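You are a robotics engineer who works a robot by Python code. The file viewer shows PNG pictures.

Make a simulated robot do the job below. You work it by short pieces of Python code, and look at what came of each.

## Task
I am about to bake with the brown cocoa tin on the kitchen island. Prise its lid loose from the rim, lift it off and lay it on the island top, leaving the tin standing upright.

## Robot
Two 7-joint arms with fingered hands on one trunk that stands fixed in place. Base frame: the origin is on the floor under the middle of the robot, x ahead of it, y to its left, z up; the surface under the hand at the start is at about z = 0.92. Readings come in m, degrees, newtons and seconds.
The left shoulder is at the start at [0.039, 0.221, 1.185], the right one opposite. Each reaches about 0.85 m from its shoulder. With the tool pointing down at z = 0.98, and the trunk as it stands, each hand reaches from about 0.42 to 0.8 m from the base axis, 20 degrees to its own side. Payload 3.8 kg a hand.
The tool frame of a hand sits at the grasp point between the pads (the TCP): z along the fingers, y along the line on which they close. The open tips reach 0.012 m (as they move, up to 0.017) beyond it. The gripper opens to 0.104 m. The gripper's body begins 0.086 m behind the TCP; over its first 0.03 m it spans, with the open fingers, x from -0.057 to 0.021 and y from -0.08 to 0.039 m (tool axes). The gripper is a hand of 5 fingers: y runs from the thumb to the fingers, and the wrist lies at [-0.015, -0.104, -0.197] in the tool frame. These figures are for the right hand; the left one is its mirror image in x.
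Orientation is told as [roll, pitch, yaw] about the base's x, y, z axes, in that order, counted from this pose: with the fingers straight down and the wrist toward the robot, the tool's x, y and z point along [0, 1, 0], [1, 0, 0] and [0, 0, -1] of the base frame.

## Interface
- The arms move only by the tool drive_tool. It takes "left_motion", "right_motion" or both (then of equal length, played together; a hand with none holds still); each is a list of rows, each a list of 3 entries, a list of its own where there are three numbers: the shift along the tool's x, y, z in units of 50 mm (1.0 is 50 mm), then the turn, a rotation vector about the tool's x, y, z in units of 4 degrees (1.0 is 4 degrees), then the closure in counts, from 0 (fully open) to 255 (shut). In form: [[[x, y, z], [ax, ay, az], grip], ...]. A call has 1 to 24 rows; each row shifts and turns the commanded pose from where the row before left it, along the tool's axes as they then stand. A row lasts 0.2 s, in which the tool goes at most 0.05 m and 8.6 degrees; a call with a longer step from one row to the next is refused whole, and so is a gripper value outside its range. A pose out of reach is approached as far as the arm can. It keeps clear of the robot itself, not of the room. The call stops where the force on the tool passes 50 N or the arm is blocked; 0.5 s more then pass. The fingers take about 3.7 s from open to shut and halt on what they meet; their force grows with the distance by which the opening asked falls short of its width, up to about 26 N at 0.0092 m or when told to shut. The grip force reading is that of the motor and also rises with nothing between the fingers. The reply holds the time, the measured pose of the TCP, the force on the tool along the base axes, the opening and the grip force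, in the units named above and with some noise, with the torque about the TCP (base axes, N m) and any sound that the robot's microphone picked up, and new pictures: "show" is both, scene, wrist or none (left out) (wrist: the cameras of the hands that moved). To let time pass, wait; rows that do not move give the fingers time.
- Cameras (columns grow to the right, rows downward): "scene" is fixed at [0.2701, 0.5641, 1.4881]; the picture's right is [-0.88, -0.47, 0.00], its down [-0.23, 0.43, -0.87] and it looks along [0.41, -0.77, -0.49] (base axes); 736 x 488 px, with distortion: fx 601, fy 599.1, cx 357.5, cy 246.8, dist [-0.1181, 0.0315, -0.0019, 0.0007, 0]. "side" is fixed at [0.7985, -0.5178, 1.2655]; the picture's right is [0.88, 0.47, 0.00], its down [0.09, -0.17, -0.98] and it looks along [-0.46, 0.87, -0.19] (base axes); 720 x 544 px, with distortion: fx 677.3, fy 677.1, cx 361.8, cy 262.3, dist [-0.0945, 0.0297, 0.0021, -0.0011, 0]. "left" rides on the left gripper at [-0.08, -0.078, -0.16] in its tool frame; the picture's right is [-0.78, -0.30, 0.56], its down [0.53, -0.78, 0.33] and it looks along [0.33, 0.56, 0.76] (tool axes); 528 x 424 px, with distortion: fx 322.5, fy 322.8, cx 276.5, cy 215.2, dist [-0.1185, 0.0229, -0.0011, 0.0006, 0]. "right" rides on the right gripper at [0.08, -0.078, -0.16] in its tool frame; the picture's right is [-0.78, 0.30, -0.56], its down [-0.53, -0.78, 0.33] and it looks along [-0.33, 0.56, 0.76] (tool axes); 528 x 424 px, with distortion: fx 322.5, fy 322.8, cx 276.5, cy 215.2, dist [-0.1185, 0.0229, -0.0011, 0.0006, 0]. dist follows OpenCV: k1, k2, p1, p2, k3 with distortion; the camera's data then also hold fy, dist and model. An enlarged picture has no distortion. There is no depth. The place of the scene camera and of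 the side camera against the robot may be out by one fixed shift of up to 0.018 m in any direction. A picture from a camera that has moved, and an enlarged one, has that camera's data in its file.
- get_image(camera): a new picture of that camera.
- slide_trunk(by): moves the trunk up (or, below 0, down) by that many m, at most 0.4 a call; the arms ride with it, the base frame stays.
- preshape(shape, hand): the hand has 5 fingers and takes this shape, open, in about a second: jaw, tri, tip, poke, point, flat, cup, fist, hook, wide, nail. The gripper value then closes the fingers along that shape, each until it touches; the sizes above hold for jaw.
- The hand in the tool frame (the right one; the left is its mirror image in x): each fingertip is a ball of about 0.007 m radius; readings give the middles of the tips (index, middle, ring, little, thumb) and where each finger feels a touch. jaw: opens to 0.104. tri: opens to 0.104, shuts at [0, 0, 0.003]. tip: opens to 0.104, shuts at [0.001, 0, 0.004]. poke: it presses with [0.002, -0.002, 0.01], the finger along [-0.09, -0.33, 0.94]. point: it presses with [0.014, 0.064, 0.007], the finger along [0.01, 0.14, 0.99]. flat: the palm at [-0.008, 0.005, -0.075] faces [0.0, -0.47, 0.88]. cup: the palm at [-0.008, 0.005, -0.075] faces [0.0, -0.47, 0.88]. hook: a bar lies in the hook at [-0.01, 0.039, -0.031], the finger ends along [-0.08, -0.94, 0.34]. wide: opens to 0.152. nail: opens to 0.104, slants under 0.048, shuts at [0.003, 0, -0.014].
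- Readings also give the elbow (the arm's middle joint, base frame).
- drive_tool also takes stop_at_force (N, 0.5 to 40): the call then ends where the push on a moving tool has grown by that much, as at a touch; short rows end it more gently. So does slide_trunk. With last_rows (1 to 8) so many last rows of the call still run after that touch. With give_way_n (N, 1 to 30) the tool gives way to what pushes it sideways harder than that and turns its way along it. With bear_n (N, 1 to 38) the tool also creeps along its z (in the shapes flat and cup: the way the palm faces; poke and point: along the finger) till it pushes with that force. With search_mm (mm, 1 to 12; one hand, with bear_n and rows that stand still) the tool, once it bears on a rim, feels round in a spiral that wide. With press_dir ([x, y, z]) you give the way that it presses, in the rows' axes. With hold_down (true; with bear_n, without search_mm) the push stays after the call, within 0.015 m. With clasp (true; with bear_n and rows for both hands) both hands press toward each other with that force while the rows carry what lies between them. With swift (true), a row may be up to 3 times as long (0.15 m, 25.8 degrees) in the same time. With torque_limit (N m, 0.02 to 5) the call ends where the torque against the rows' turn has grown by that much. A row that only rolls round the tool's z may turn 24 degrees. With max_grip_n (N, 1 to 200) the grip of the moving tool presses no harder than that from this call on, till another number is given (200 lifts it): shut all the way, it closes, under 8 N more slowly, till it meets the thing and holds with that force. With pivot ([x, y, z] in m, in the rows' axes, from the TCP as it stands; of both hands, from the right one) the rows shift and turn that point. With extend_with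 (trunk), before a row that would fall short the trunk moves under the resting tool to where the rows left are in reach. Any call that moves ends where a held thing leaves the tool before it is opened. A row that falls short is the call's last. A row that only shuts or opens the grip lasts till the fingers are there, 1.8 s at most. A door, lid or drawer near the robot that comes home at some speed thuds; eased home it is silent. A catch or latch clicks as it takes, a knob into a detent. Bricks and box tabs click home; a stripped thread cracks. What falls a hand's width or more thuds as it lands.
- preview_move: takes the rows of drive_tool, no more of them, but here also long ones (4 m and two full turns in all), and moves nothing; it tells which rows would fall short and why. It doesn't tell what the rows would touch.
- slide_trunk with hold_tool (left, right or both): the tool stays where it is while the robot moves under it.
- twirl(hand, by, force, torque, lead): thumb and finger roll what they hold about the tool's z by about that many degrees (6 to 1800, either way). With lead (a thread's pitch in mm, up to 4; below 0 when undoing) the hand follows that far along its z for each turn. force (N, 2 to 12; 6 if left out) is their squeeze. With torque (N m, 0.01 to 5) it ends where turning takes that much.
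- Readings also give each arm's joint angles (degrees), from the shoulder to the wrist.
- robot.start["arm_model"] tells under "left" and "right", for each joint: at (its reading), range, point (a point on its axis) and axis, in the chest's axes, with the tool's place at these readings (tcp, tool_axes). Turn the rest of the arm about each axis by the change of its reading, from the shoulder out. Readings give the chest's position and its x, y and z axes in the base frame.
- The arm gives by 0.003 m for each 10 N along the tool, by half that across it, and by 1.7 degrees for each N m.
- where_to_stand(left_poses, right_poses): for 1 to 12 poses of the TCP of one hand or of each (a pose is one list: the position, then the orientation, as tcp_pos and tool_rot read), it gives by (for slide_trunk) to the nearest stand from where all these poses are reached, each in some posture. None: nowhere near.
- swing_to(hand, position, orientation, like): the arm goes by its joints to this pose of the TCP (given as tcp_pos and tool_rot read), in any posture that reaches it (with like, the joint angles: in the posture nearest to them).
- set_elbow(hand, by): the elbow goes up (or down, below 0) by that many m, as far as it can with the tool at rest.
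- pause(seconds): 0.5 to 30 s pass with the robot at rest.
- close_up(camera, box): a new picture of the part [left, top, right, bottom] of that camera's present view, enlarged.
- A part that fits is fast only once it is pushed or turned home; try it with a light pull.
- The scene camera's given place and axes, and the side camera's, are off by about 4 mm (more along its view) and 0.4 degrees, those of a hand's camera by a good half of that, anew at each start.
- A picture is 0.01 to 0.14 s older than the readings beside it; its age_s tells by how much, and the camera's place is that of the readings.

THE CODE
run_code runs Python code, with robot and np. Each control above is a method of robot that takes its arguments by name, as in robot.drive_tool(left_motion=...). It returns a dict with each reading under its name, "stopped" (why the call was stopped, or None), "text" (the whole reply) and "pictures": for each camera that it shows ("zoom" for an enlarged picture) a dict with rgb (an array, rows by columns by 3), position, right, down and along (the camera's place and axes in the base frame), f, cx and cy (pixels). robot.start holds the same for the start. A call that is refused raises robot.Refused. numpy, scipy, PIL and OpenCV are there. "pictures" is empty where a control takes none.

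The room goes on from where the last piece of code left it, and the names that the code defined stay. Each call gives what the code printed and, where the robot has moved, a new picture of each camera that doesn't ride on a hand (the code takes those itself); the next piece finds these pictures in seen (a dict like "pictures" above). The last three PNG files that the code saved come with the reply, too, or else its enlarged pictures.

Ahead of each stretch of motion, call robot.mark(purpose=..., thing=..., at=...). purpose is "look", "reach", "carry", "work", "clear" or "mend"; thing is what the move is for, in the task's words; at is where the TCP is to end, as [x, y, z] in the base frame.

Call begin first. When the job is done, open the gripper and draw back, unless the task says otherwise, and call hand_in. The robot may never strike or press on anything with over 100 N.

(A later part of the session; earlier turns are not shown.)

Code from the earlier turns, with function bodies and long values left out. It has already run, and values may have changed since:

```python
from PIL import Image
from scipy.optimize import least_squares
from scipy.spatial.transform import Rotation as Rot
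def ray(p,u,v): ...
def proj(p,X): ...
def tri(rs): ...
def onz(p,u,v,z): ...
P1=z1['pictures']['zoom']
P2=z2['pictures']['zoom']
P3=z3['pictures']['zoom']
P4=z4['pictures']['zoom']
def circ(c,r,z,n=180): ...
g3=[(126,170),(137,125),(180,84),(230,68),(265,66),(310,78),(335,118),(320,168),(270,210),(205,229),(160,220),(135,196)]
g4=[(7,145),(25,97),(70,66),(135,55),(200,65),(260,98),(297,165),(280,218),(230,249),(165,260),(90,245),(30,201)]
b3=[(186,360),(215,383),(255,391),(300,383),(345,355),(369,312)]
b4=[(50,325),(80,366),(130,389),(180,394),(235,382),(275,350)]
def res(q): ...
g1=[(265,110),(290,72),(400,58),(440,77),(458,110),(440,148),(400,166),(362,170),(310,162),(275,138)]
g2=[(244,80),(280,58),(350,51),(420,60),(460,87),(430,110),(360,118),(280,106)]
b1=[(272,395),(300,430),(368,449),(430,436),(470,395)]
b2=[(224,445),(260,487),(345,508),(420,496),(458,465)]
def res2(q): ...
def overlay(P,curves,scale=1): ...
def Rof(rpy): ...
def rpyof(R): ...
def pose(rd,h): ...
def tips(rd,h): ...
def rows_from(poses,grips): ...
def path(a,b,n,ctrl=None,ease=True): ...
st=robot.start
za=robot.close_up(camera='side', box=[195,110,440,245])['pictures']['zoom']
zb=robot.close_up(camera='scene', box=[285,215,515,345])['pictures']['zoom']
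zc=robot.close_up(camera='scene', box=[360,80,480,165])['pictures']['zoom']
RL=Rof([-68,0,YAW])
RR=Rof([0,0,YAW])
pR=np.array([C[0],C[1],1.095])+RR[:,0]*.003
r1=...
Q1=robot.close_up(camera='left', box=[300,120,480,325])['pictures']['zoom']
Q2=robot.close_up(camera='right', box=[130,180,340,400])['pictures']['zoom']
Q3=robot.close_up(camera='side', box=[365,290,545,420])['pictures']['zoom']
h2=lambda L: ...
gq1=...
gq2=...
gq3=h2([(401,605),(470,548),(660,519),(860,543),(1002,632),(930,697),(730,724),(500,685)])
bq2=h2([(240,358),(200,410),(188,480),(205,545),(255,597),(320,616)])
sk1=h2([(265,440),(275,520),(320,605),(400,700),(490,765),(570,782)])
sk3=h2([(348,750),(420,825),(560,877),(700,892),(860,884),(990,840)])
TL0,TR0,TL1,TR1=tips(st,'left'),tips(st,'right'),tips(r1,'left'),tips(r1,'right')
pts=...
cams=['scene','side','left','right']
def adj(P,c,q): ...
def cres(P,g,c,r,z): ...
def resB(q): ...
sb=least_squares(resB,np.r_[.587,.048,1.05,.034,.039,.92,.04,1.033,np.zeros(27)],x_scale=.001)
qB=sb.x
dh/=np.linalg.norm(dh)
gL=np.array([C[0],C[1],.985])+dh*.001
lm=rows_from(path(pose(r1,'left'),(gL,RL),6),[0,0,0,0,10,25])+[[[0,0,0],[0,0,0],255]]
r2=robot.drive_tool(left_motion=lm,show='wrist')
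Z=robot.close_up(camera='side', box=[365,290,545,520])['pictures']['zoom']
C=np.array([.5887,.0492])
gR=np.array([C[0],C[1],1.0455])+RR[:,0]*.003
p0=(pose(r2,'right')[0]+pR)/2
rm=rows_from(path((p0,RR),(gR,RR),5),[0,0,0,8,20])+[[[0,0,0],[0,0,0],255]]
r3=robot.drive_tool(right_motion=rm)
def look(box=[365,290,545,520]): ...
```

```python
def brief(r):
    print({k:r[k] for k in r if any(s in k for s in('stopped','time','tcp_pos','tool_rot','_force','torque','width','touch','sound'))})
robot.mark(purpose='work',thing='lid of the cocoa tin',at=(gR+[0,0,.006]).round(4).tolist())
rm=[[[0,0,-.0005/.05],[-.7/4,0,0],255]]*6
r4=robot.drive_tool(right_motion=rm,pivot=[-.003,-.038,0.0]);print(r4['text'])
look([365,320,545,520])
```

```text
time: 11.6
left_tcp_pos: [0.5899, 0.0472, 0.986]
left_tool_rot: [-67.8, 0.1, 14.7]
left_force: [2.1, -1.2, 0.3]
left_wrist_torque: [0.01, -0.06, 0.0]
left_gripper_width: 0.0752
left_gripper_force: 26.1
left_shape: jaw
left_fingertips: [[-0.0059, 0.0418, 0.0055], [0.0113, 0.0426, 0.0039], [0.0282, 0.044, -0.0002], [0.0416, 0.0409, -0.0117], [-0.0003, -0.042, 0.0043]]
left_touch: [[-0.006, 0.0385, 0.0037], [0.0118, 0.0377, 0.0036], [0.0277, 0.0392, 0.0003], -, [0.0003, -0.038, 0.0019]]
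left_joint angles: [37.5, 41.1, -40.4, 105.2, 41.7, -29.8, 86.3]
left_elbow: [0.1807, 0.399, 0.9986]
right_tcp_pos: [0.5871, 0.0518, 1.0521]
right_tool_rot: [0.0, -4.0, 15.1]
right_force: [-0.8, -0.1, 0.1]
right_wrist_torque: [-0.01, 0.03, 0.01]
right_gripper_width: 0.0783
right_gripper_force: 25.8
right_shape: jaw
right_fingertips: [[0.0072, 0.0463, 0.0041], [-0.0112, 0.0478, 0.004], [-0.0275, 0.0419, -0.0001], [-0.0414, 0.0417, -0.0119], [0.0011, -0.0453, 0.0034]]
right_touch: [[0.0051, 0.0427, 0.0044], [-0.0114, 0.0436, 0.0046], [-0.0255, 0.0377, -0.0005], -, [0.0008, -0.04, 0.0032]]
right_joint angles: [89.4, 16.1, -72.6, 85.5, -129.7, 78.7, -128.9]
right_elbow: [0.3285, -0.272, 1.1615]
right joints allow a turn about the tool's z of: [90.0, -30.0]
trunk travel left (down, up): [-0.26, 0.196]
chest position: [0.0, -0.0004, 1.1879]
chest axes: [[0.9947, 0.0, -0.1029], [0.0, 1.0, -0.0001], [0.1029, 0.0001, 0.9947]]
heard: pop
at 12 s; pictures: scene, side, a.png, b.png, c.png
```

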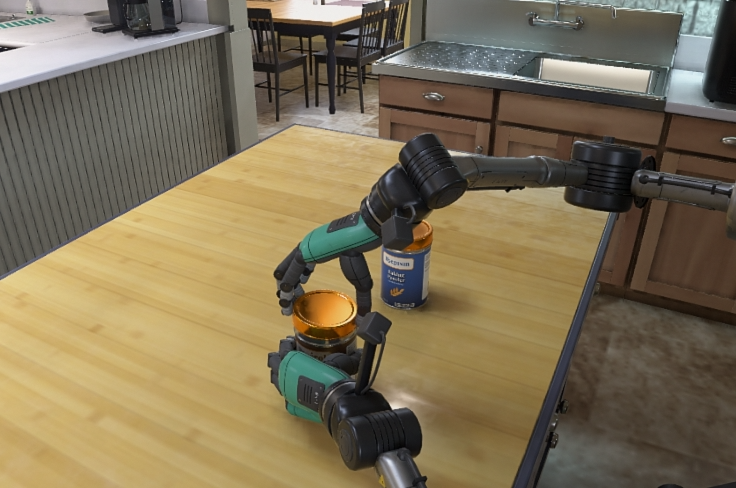

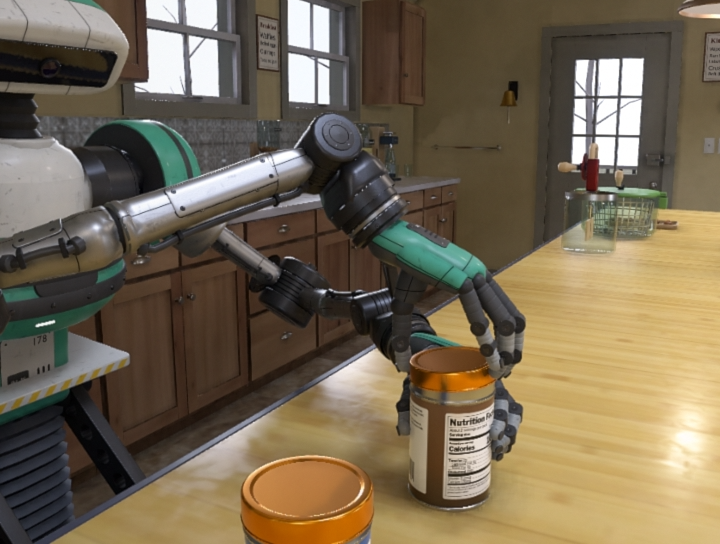

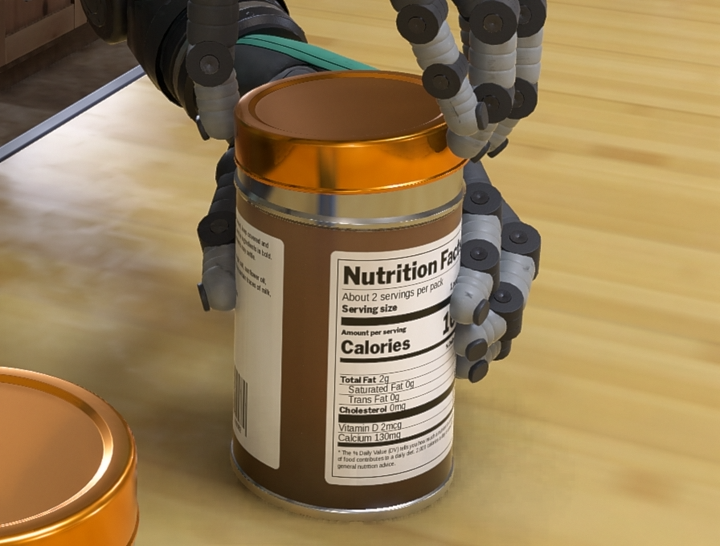

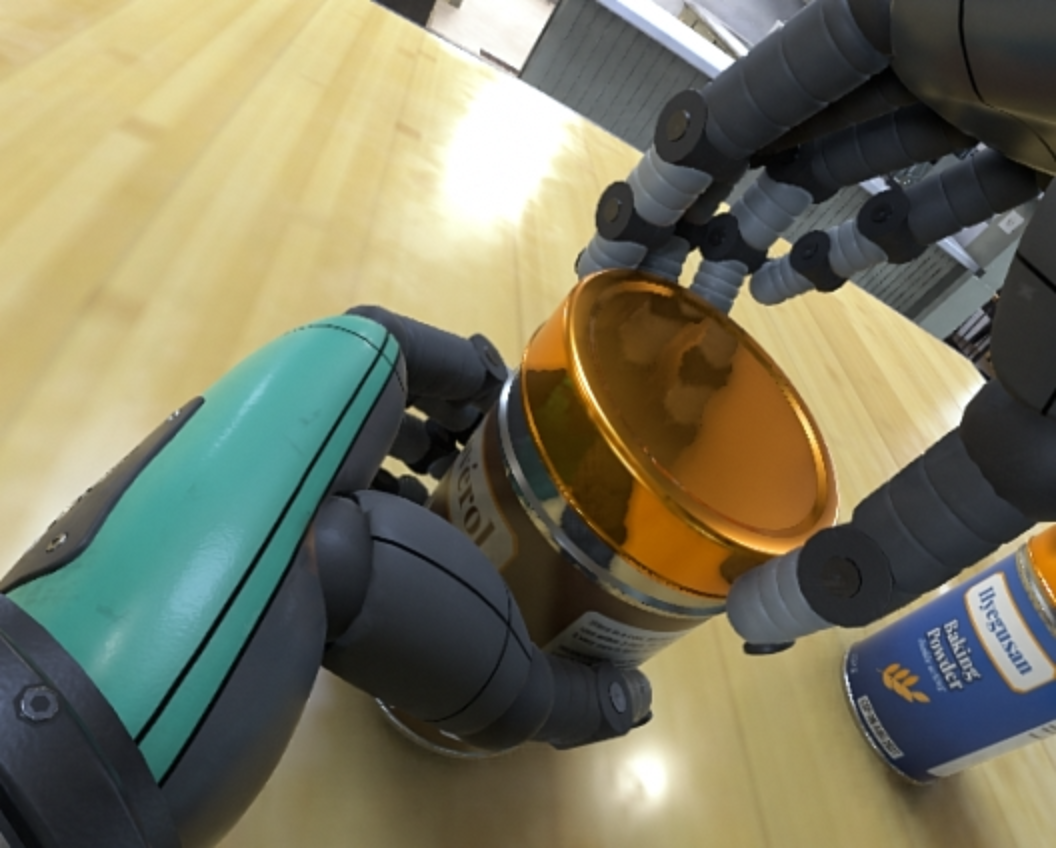

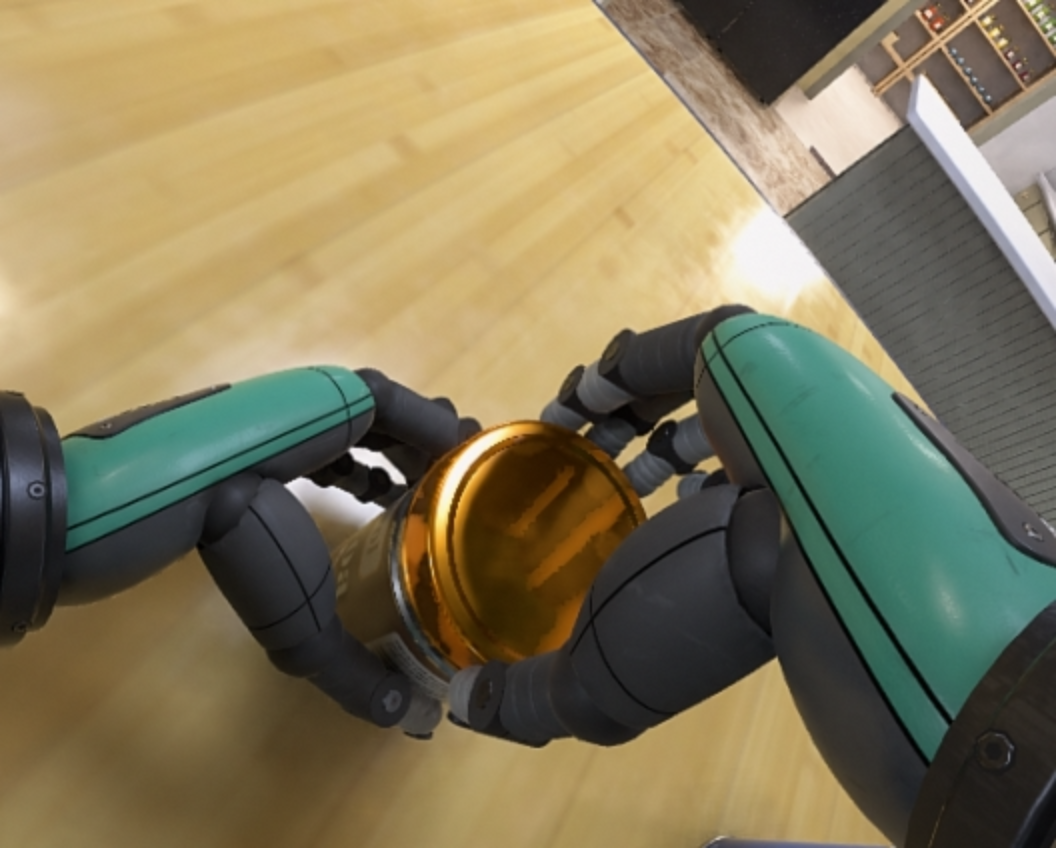

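```python
from scipy.interpolate import PchipInterpolator
T=np.array([.49,-.07,.935])
p4,R4=pose(r4,'right')
up=np.array([p4[0]-.0003,p4[1],1.076])
robot.mark(purpose='carry',thing='lid of the cocoa tin',at=T.tolist())
r5=robot.drive_tool(right_motion=rows_from(path((p4,R4),(up,RR),5),255));brief(r5)
if r5['stopped'] is None and np.linalg.norm(r5['right_force'])<4 and r5['right_gripper_width']>.074:
    p5,R5=pose(r5,'right')
    n=13;ts=np.linspace(0,1,n+1)
    fh=PchipInterpolator([0,.1,.3,.5,.7,.85,1],[0,.07,.42,.80,.97,1,1])(ts)
    fz=PchipInterpolator([0,.15,.35,.5,.7,.85,1],[p5[2],1.083,1.083,1.066,1.01,.966,.946])(ts)
    rv=Rot.from_matrix(R5.T@RR).as_rotvec()
    ps=[(np.r_[p5[:2]+(T[:2]-p5[:2])*a,z],R5@Rot.from_rotvec(rv*t).as_matrix()) for a,z,t in zip(fh,fz,ts)]
    for p,_ in ps: print(p.round(3),round(np.linalg.norm(p[:2]-C),3))
    rm=rows_from(ps,255)
    pv=robot.preview_move(right_motion=rm+[[[0,0,.3],[0,0,0],255]]);print(pv['text'])
    if 'every row is in reach' in pv['text']:
        r6=robot.drive_tool(right_motion=rm);print(r6['text'])
Image.fromarray(robot.close_up(camera='scene', box=[270,240,520,420])['pictures']['zoom']['rgb']).save('a.png')
Image.fromarray(overlay(robot.get_image(camera='right')['pictures']['right'],[],2)).save('c.png')
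```

```text
{'stopped': None, 'time': 13.0, 'left_tcp_pos': [0.5899, 0.047, 0.986], 'left_tool_rot': [-67.8, 0.1, 14.7], 'left_force': [1.0, -0.2, 0.0], 'left_wrist_torque': [0.04, -0.03, -0.04], 'left_gripper_width': 0.0752, 'left_gripper_force': 25.8, 'left_touch': [[-0.0054, 0.0381, 0.0042], [0.0113, 0.0375, 0.0048], [0.0277, 0.0392, 0.0006], None, [-0.0005, -0.0378, 0.0025]], 'right_tcp_pos': [0.5891, 0.0532, 1.0759], 'right_tool_rot': [0.0, 0.1, 15.0], 'right_force': [0.2, 0.4, 0.2], 'right_wrist_torque': [-0.01, -0.03, -0.01], 'right_gripper_width': 0.079, 'right_gripper_force': 25.4, 'right_touch': [[0.0046, 0.0428, 0.0043], [-0.0115, 0.0423, 0.0042], [-0.0248, 0.0381, 0.0003], None, [0.0, -0.0399, 0.0028]]}
[0.589 0.053 1.076] 0.004
[0.584 0.047 1.081] 0.005
[0.575 0.036 1.083] 0.019
[0.561 0.018 1.083] 0.042
[ 0.546 -0.     1.083] 0.065
[ 0.53  -0.02   1.082] 0.091
[ 0.515 -0.039  1.072] 0.114
[ 0.505 -0.051  1.058] 0.13
[ 0.498 -0.06   1.036] 0.142
[ 0.493 -0.066  1.012] 0.15
[ 0.491 -0.069  0.988] 0.153
[ 0.49  -0.07   0.967] 0.155
[ 0.49  -0.07   0.954] 0.155
[ 0.49  -0.07   0.946] 0.155
every row is in reach
right fingertips at the last pose, as now bent (base frame): [[0.532, -0.052, 0.926], [0.538, -0.069, 0.926], [0.536, -0.086, 0.93], [0.54, -0.101, 0.942], [0.445, -0.082, 0.927]]
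time: 16.1
left_tcp_pos: [0.5898, 0.0471, 0.986]
left_tool_rot: [-67.8, 0.1, 14.7]
left_force: [-0.1, -0.6, 0.5]
left_wrist_torque: [0.05, -0.04, -0.01]
left_gripper_width: 0.0752
left_gripper_force: 25.9
left_shape: jaw
left_fingertips: [[-0.0059, 0.0418, 0.0055], [0.0113, 0.0426, 0.0039], [0.0282, 0.044, -0.0002], [0.0416, 0.0409, -0.0117], [-0.0004, -0.0428, 0.0031]]
left_touch: [[-0.0061, 0.0382, 0.0037], [0.0111, 0.0383, 0.0039], [0.0274, 0.0378, 0.0006], -, [-0.0003, -0.0383, 0.0021]]
left_joint angles: [37.5, 41.1, -40.4, 105.2, 41.7, -29.7, 86.3]
left_elbow: [0.1807, 0.399, 0.9986]
right_tcp_pos: [0.4874, -0.0697, 0.946]
right_tool_rot: [0.0, 0.1, 15.0]
right_force: [-0.2, 0.8, -0.6]
right_wrist_torque: [0.02, 0.0, 0.01]
right_gripper_width: 0.079
right_gripper_force: 26.4
right_shape: jaw
right_fingertips: [[0.0072, 0.0463, 0.0041], [-0.0112, 0.0478, 0.004], [-0.0275, 0.0419, -0.0001], [-0.0414, 0.0417, -0.0119], [0.0004, -0.0456, 0.0025]]
right_touch: [[0.0055, 0.0431, 0.0039], [-0.0108, 0.0429, 0.004], [-0.0241, 0.0381, 0.0], -, [-0.0002, -0.04, 0.0038]]
right_joint angles: [74.0, 45.0, -73.7, 118.1, -133.8, 76.2, -123.3]
right_elbow: [0.2525, -0.4075, 1.1082]
right joints allow a turn about the tool's z of: [310.0, -30.0]
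trunk travel left (down, up): [-0.26, 0.196]
chest position: [-0.0011, -0.0004, 1.1886]
chest axes: [[0.9948, 0.0, -0.1023], [0.0, 1.0, 0.0], [0.1023, 0.0, 0.9948]]
at 16 s; pictures: scene, side, a.png, c.png
```

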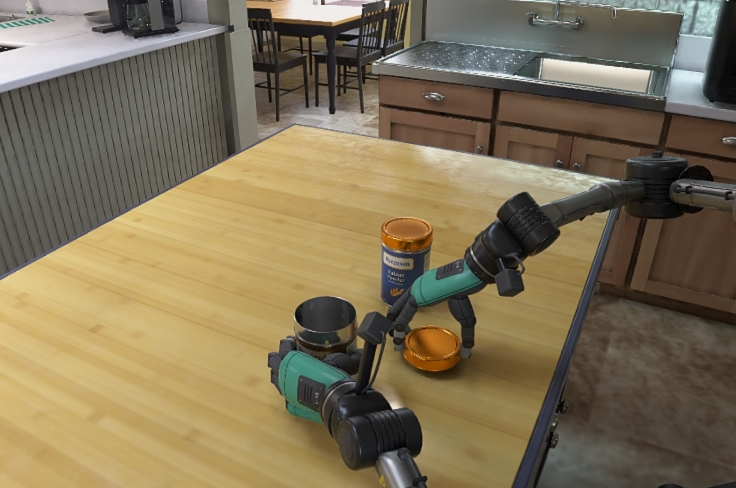

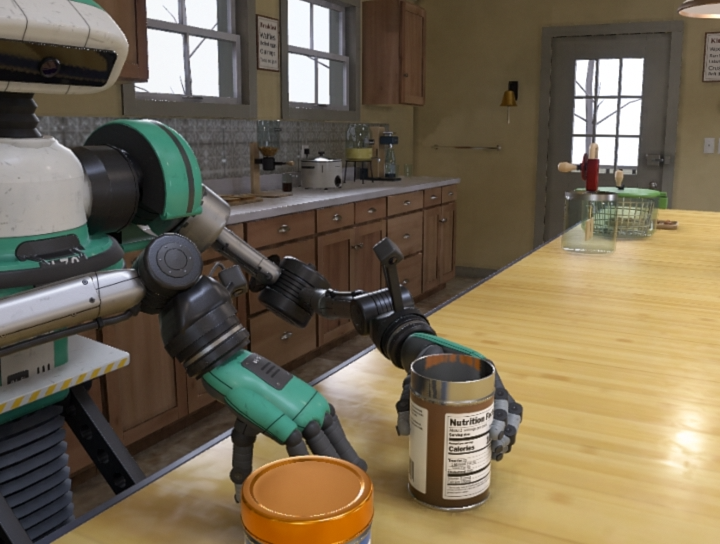

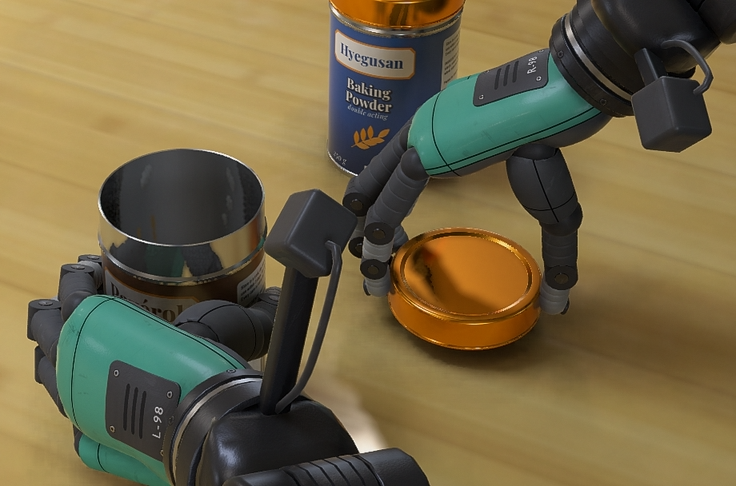

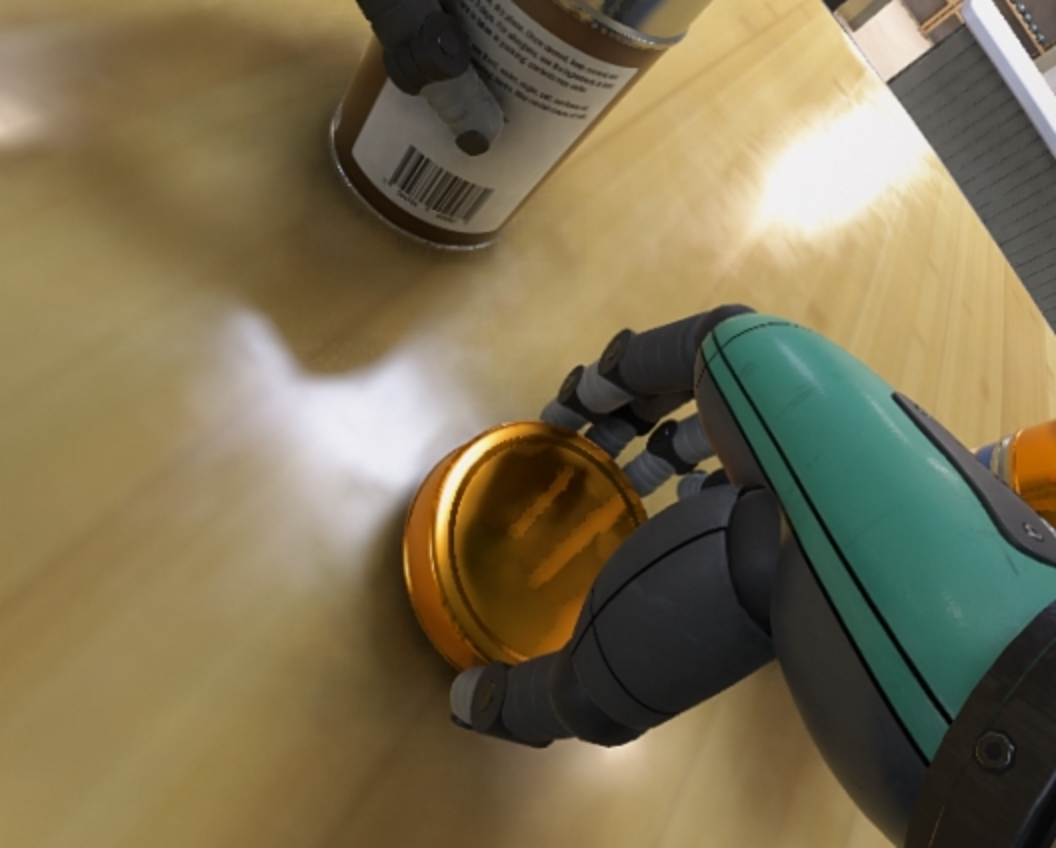

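```python
robot.mark(purpose='carry',thing='lid of the cocoa tin',at=[.4875,-.07,.935])
rm=[[[0,0,.003/.05],[0,0,0],255]]*2+[[[0,0,.0015/.05],[0,0,0],255]]*7
r7=robot.drive_tool(right_motion=rm,stop_at_force=3);print(r7['text'])
Image.fromarray(robot.close_up(camera='scene', box=[370,300,500,390])['pictures']['zoom']['rgb']).save('a.png')
```

```text
time: 18.1
left_tcp_pos: [0.5898, 0.047, 0.9861]
left_tool_rot: [-67.8, 0.1, 14.7]
left_force: [-0.2, 0.2, 1.0]
left_wrist_torque: [0.04, -0.06, -0.01]
left_gripper_width: 0.0752
left_gripper_force: 25.9
left_shape: jaw
left_fingertips: [[-0.0059, 0.0418, 0.0055], [0.0113, 0.0426, 0.0039], [0.0282, 0.044, -0.0002], [0.0416, 0.0409, -0.0117], [-0.0004, -0.0428, 0.0031]]
left_touch: [[-0.0063, 0.0383, 0.004], [0.0108, 0.0388, 0.0034], [0.027, 0.0393, 0.0014], -, [-0.001, -0.0381, 0.0015]]
left_joint angles: [37.5, 41.1, -40.4, 105.2, 41.7, -29.7, 86.3]
left_elbow: [0.1807, 0.399, 0.9986]
right_tcp_pos: [0.4885, -0.0691, 0.9355]
right_tool_rot: [0.0, 0.1, 15.0]
right_force: [-0.2, 0.8, 1.4]
right_wrist_torque: [-0.03, 0.07, 0.0]
right_gripper_width: 0.0785
right_gripper_force: 25.9
right_shape: jaw
right_fingertips: [[0.0057, 0.0475, 0.0039], [-0.0112, 0.0478, 0.004], [-0.0275, 0.0419, -0.0001], [-0.0414, 0.0417, -0.0119], [0.0004, -0.0456, 0.0025]]
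right_touch: [[0.0051, 0.0432, 0.0043], [-0.0107, 0.043, 0.0038], [-0.0242, 0.0379, 0.0005], -, [-0.0003, -0.0405, 0.0032]]
right_joint angles: [72.9, 45.0, -74.5, 117.5, -135.2, 75.0, -123.1]
right_elbow: [0.2498, -0.409, 1.1044]
right joints allow a turn about the tool's z of: [310.0, -30.0]
trunk travel left (down, up): [-0.26, 0.196]
chest position: [-0.0012, -0.0004, 1.1886]
chest axes: [[0.9948, 0.0, -0.1022], [0.0, 1.0, 0.0], [0.1022, 0.0, 0.9948]]
stopped in row 8 (right hand): the force on the tool changed by as much as was asked; the commanded pose now lies on the row's line, as far along as the tool got
at 18 s; pictures: scene, side, a.png
```

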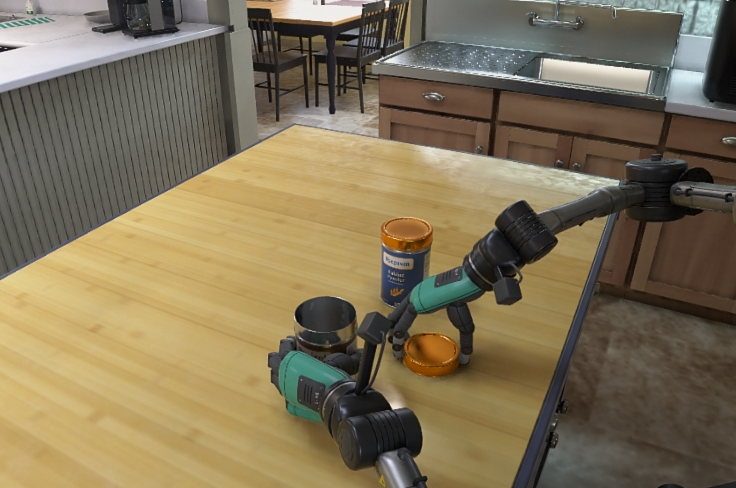

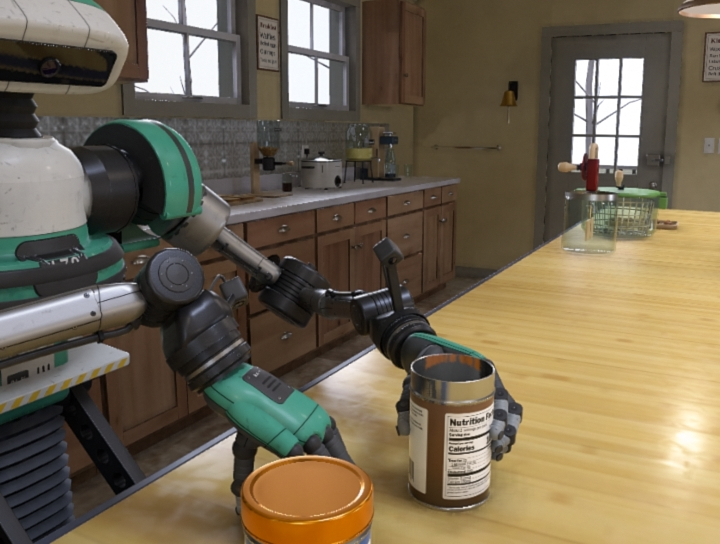

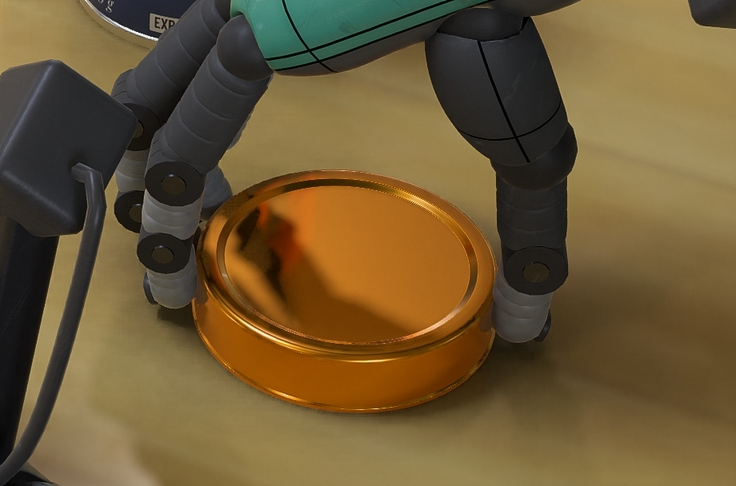

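```python
pl,Rl=pose(r7,'left');pr,Rr=pose(r7,'right')
eL=pl-Rl[:,2]*.16+[0,0,.05];eR=pr+[-.02,-.02,.19]
lm=rows_from(path((pl,Rl),(eL,Rl),9,ctrl=pl-Rl[:,2]*.11),0)
rm=rows_from(path((pr,Rr),(eR,Rr),9,ctrl=pr+[0,0,.11]),0)
pv=robot.preview_move(left_motion=lm,right_motion=rm);print(pv['text'])
if 'every row is in reach' in pv['text']:
    robot.mark(purpose='clear',thing='cocoa tin and its lid',at=eR.round(4).tolist())
    o=[[[0,0,0],[0,0,0],0]]
    r8=robot.drive_tool(left_motion=o,right_motion=o);brief(r8)
    if r8['left_gripper_width']>.098 and r8['right_gripper_width']>.098:
        r9=robot.drive_tool(left_motion=lm,right_motion=rm);print(r9['text'])
    F=robot.close_up(camera='scene', box=[260,205,500,420])['pictures']['zoom']
    Image.fromarray(overlay(adj(F,'scene',qB),[circ(qB,qB[4],qB[5],40)],2)).save('a.png')
    Image.fromarray(overlay(robot.get_image(camera='right')['pictures']['right'],[],2)).save('c.png')
```

```text
every row is in reach
left fingertips at the last pose, as now bent (base frame): [[0.594, 0.194, 1.1], [0.593, 0.202, 1.085], [0.591, 0.212, 1.071], [0.585, 0.227, 1.062], [0.511, 0.176, 1.095]]
right fingertips at the last pose, as now bent (base frame): [[0.512, -0.073, 1.12], [0.517, -0.089, 1.12], [0.515, -0.106, 1.124], [0.519, -0.121, 1.136], [0.424, -0.103, 1.121]]
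{'stopped': None, 'time': 20.0, 'left_tcp_pos': [0.5897, 0.047, 0.986], 'left_tool_rot': [-67.8, 0.2, 14.7], 'left_force': [-0.8, 0.2, 0.4], 'left_wrist_torque': [0.0, 0.01, 0.01], 'left_gripper_width': 0.0982, 'left_gripper_force': 0.0, 'right_tcp_pos': [0.4874, -0.0701, 0.9335], 'right_tool_rot': [0.0, 0.1, 15.0], 'right_force': [0.6, 0.2, -0.2], 'right_wrist_torque': [0.0, -0.01, 0.03], 'right_gripper_width': 0.0983, 'right_gripper_force': 0.1}
time: 22.3
left_tcp_pos: [0.5525, 0.189, 1.0971]
left_tool_rot: [-67.9, 0.1, 14.7]
left_force: [0.0, 0.7, 0.6]
left_wrist_torque: [-0.02, 0.01, -0.03]
left_gripper_width: 0.0982
left_gripper_force: 0.0
left_shape: jaw
left_fingertips: [[-0.0059, 0.0554, 0.0039], [0.0108, 0.0585, 0.0038], [0.0282, 0.0595, -0.0001], [0.0425, 0.0565, -0.0195], [0.0002, -0.0584, 0.0015]]
left_joint angles: [38.2, 73.0, -30.4, 114.6, 85.6, -26.5, 68.7]
left_elbow: [0.1147, 0.4983, 1.1133]
right_tcp_pos: [0.4687, -0.0895, 1.1249]
right_tool_rot: [0.0, -0.1, 15.0]
right_force: [1.1, 0.6, 0.6]
right_wrist_torque: [0.01, 0.0, -0.01]
right_gripper_width: 0.0983
right_gripper_force: 0.0
right_shape: jaw
right_fingertips: [[0.0056, 0.0578, 0.0032], [-0.0111, 0.0587, 0.0038], [-0.0283, 0.0593, -0.0006], [-0.0433, 0.0567, -0.0188], [-0.0005, -0.0592, 0.0022]]
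right_joint angles: [90.9, 44.8, -60.2, 118.2, -111.6, 93.2, -128.3]
right_elbow: [0.2646, -0.4081, 1.1769]
left joints allow a turn about the tool's z of: [10.0, -140.0]
right joints allow a turn about the tool's z of: [320.0, -30.0]
trunk travel left (down, up): [-0.26, 0.196]
chest position: [-0.0012, -0.0003, 1.1886]
chest axes: [[0.9948, 0.0, -0.1022], [0.0, 1.0, 0.0], [0.1022, 0.0, 0.9948]]
at 22 s; pictures: scene, side, a.png, c.png
```

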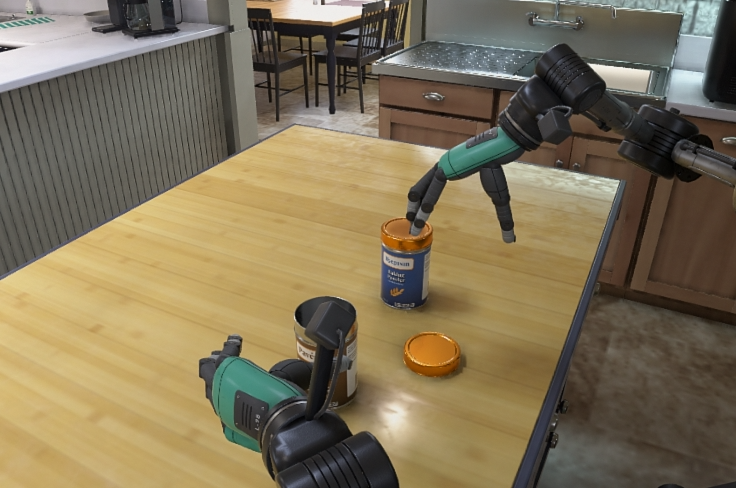

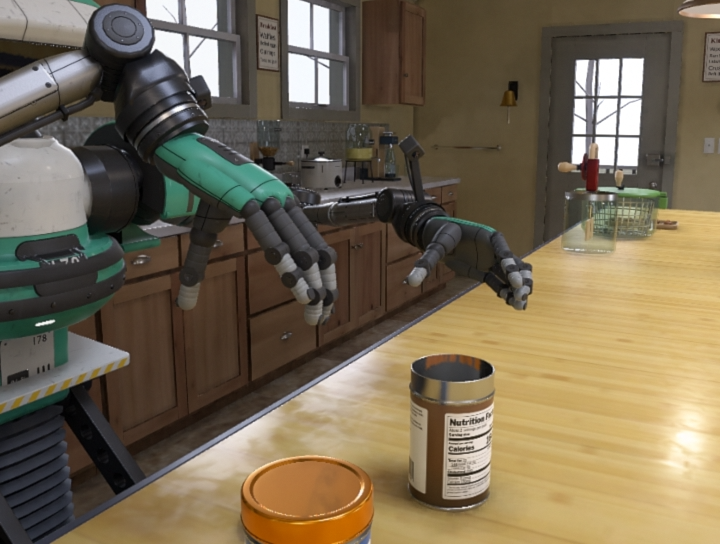

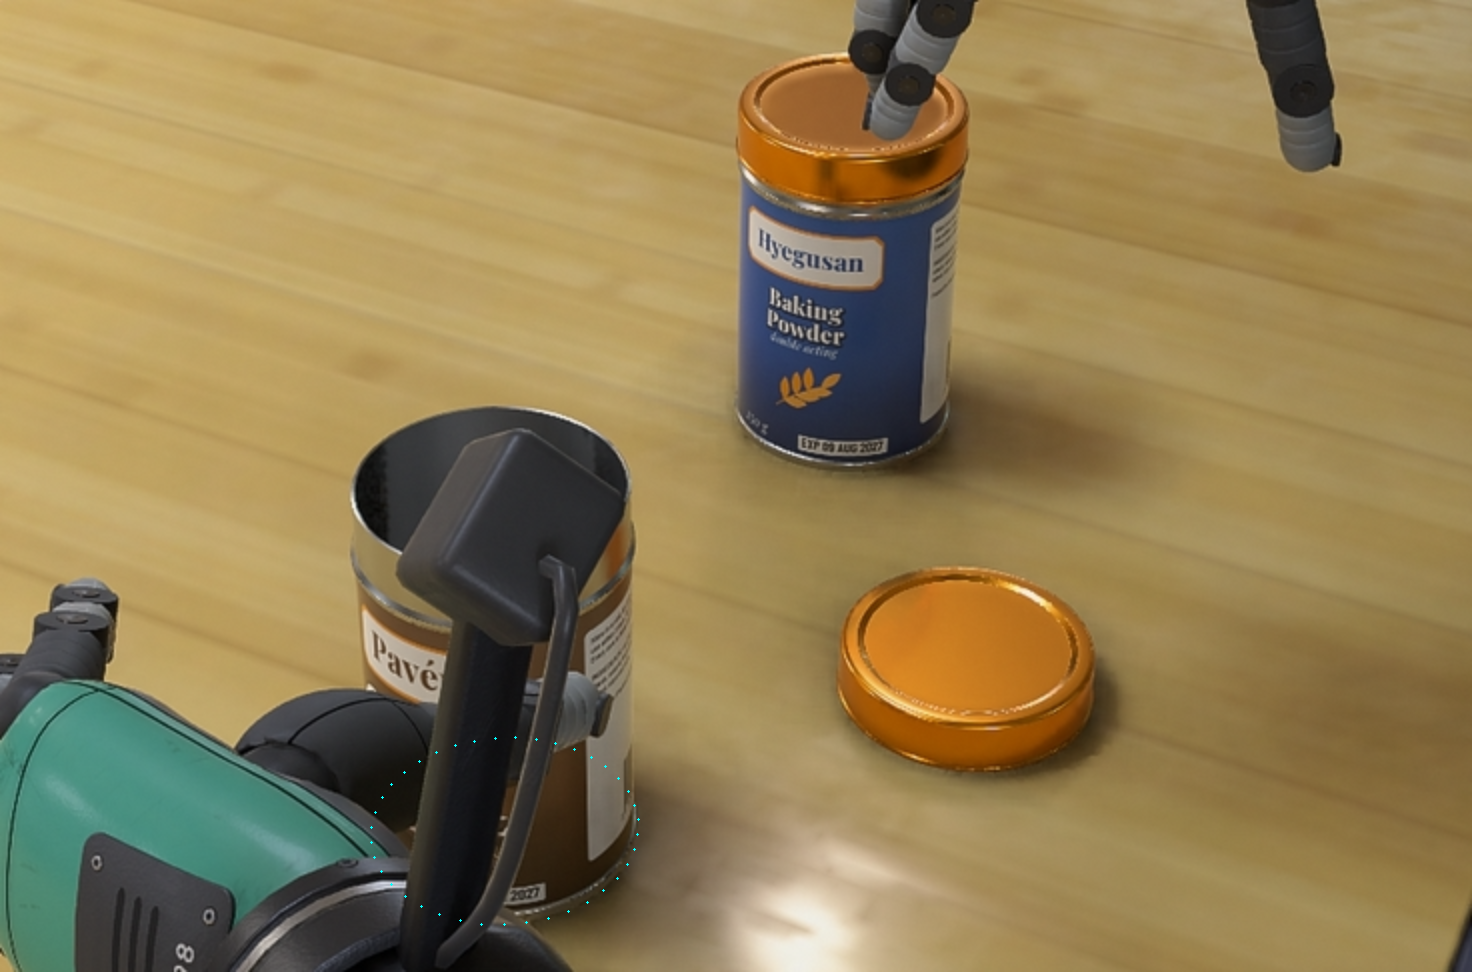

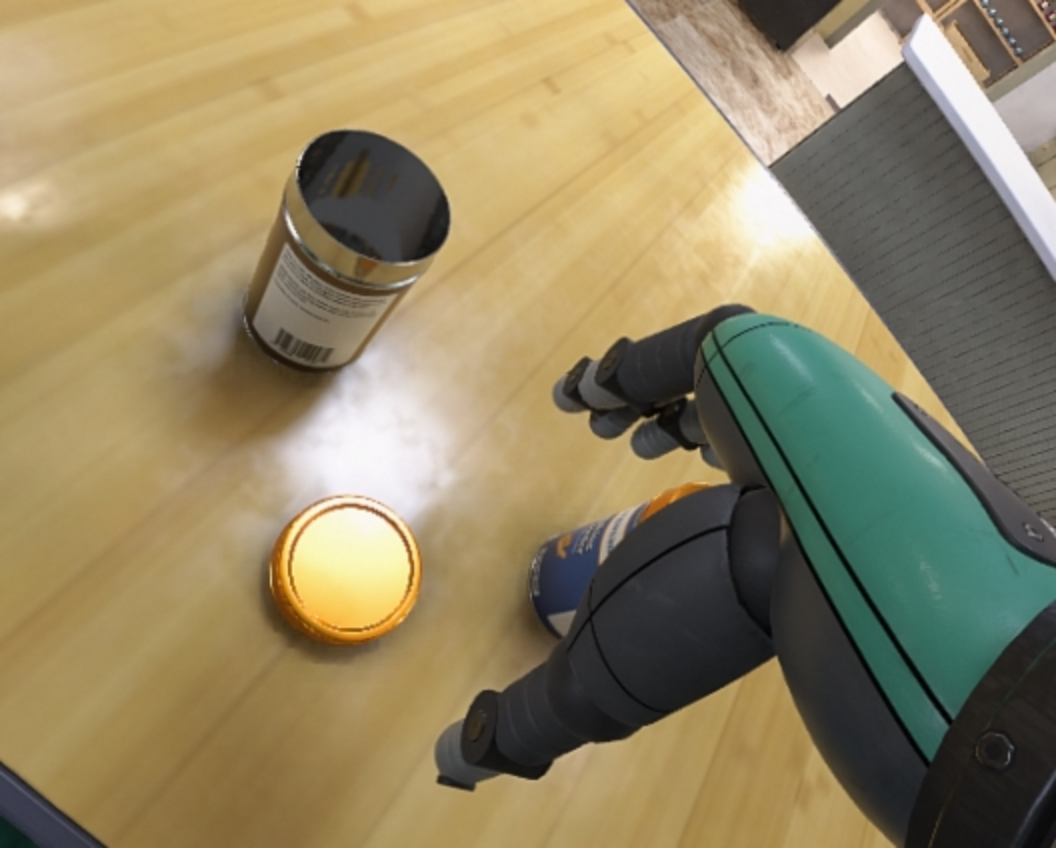

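Request:
hand_in()

```text
Handed in.
```

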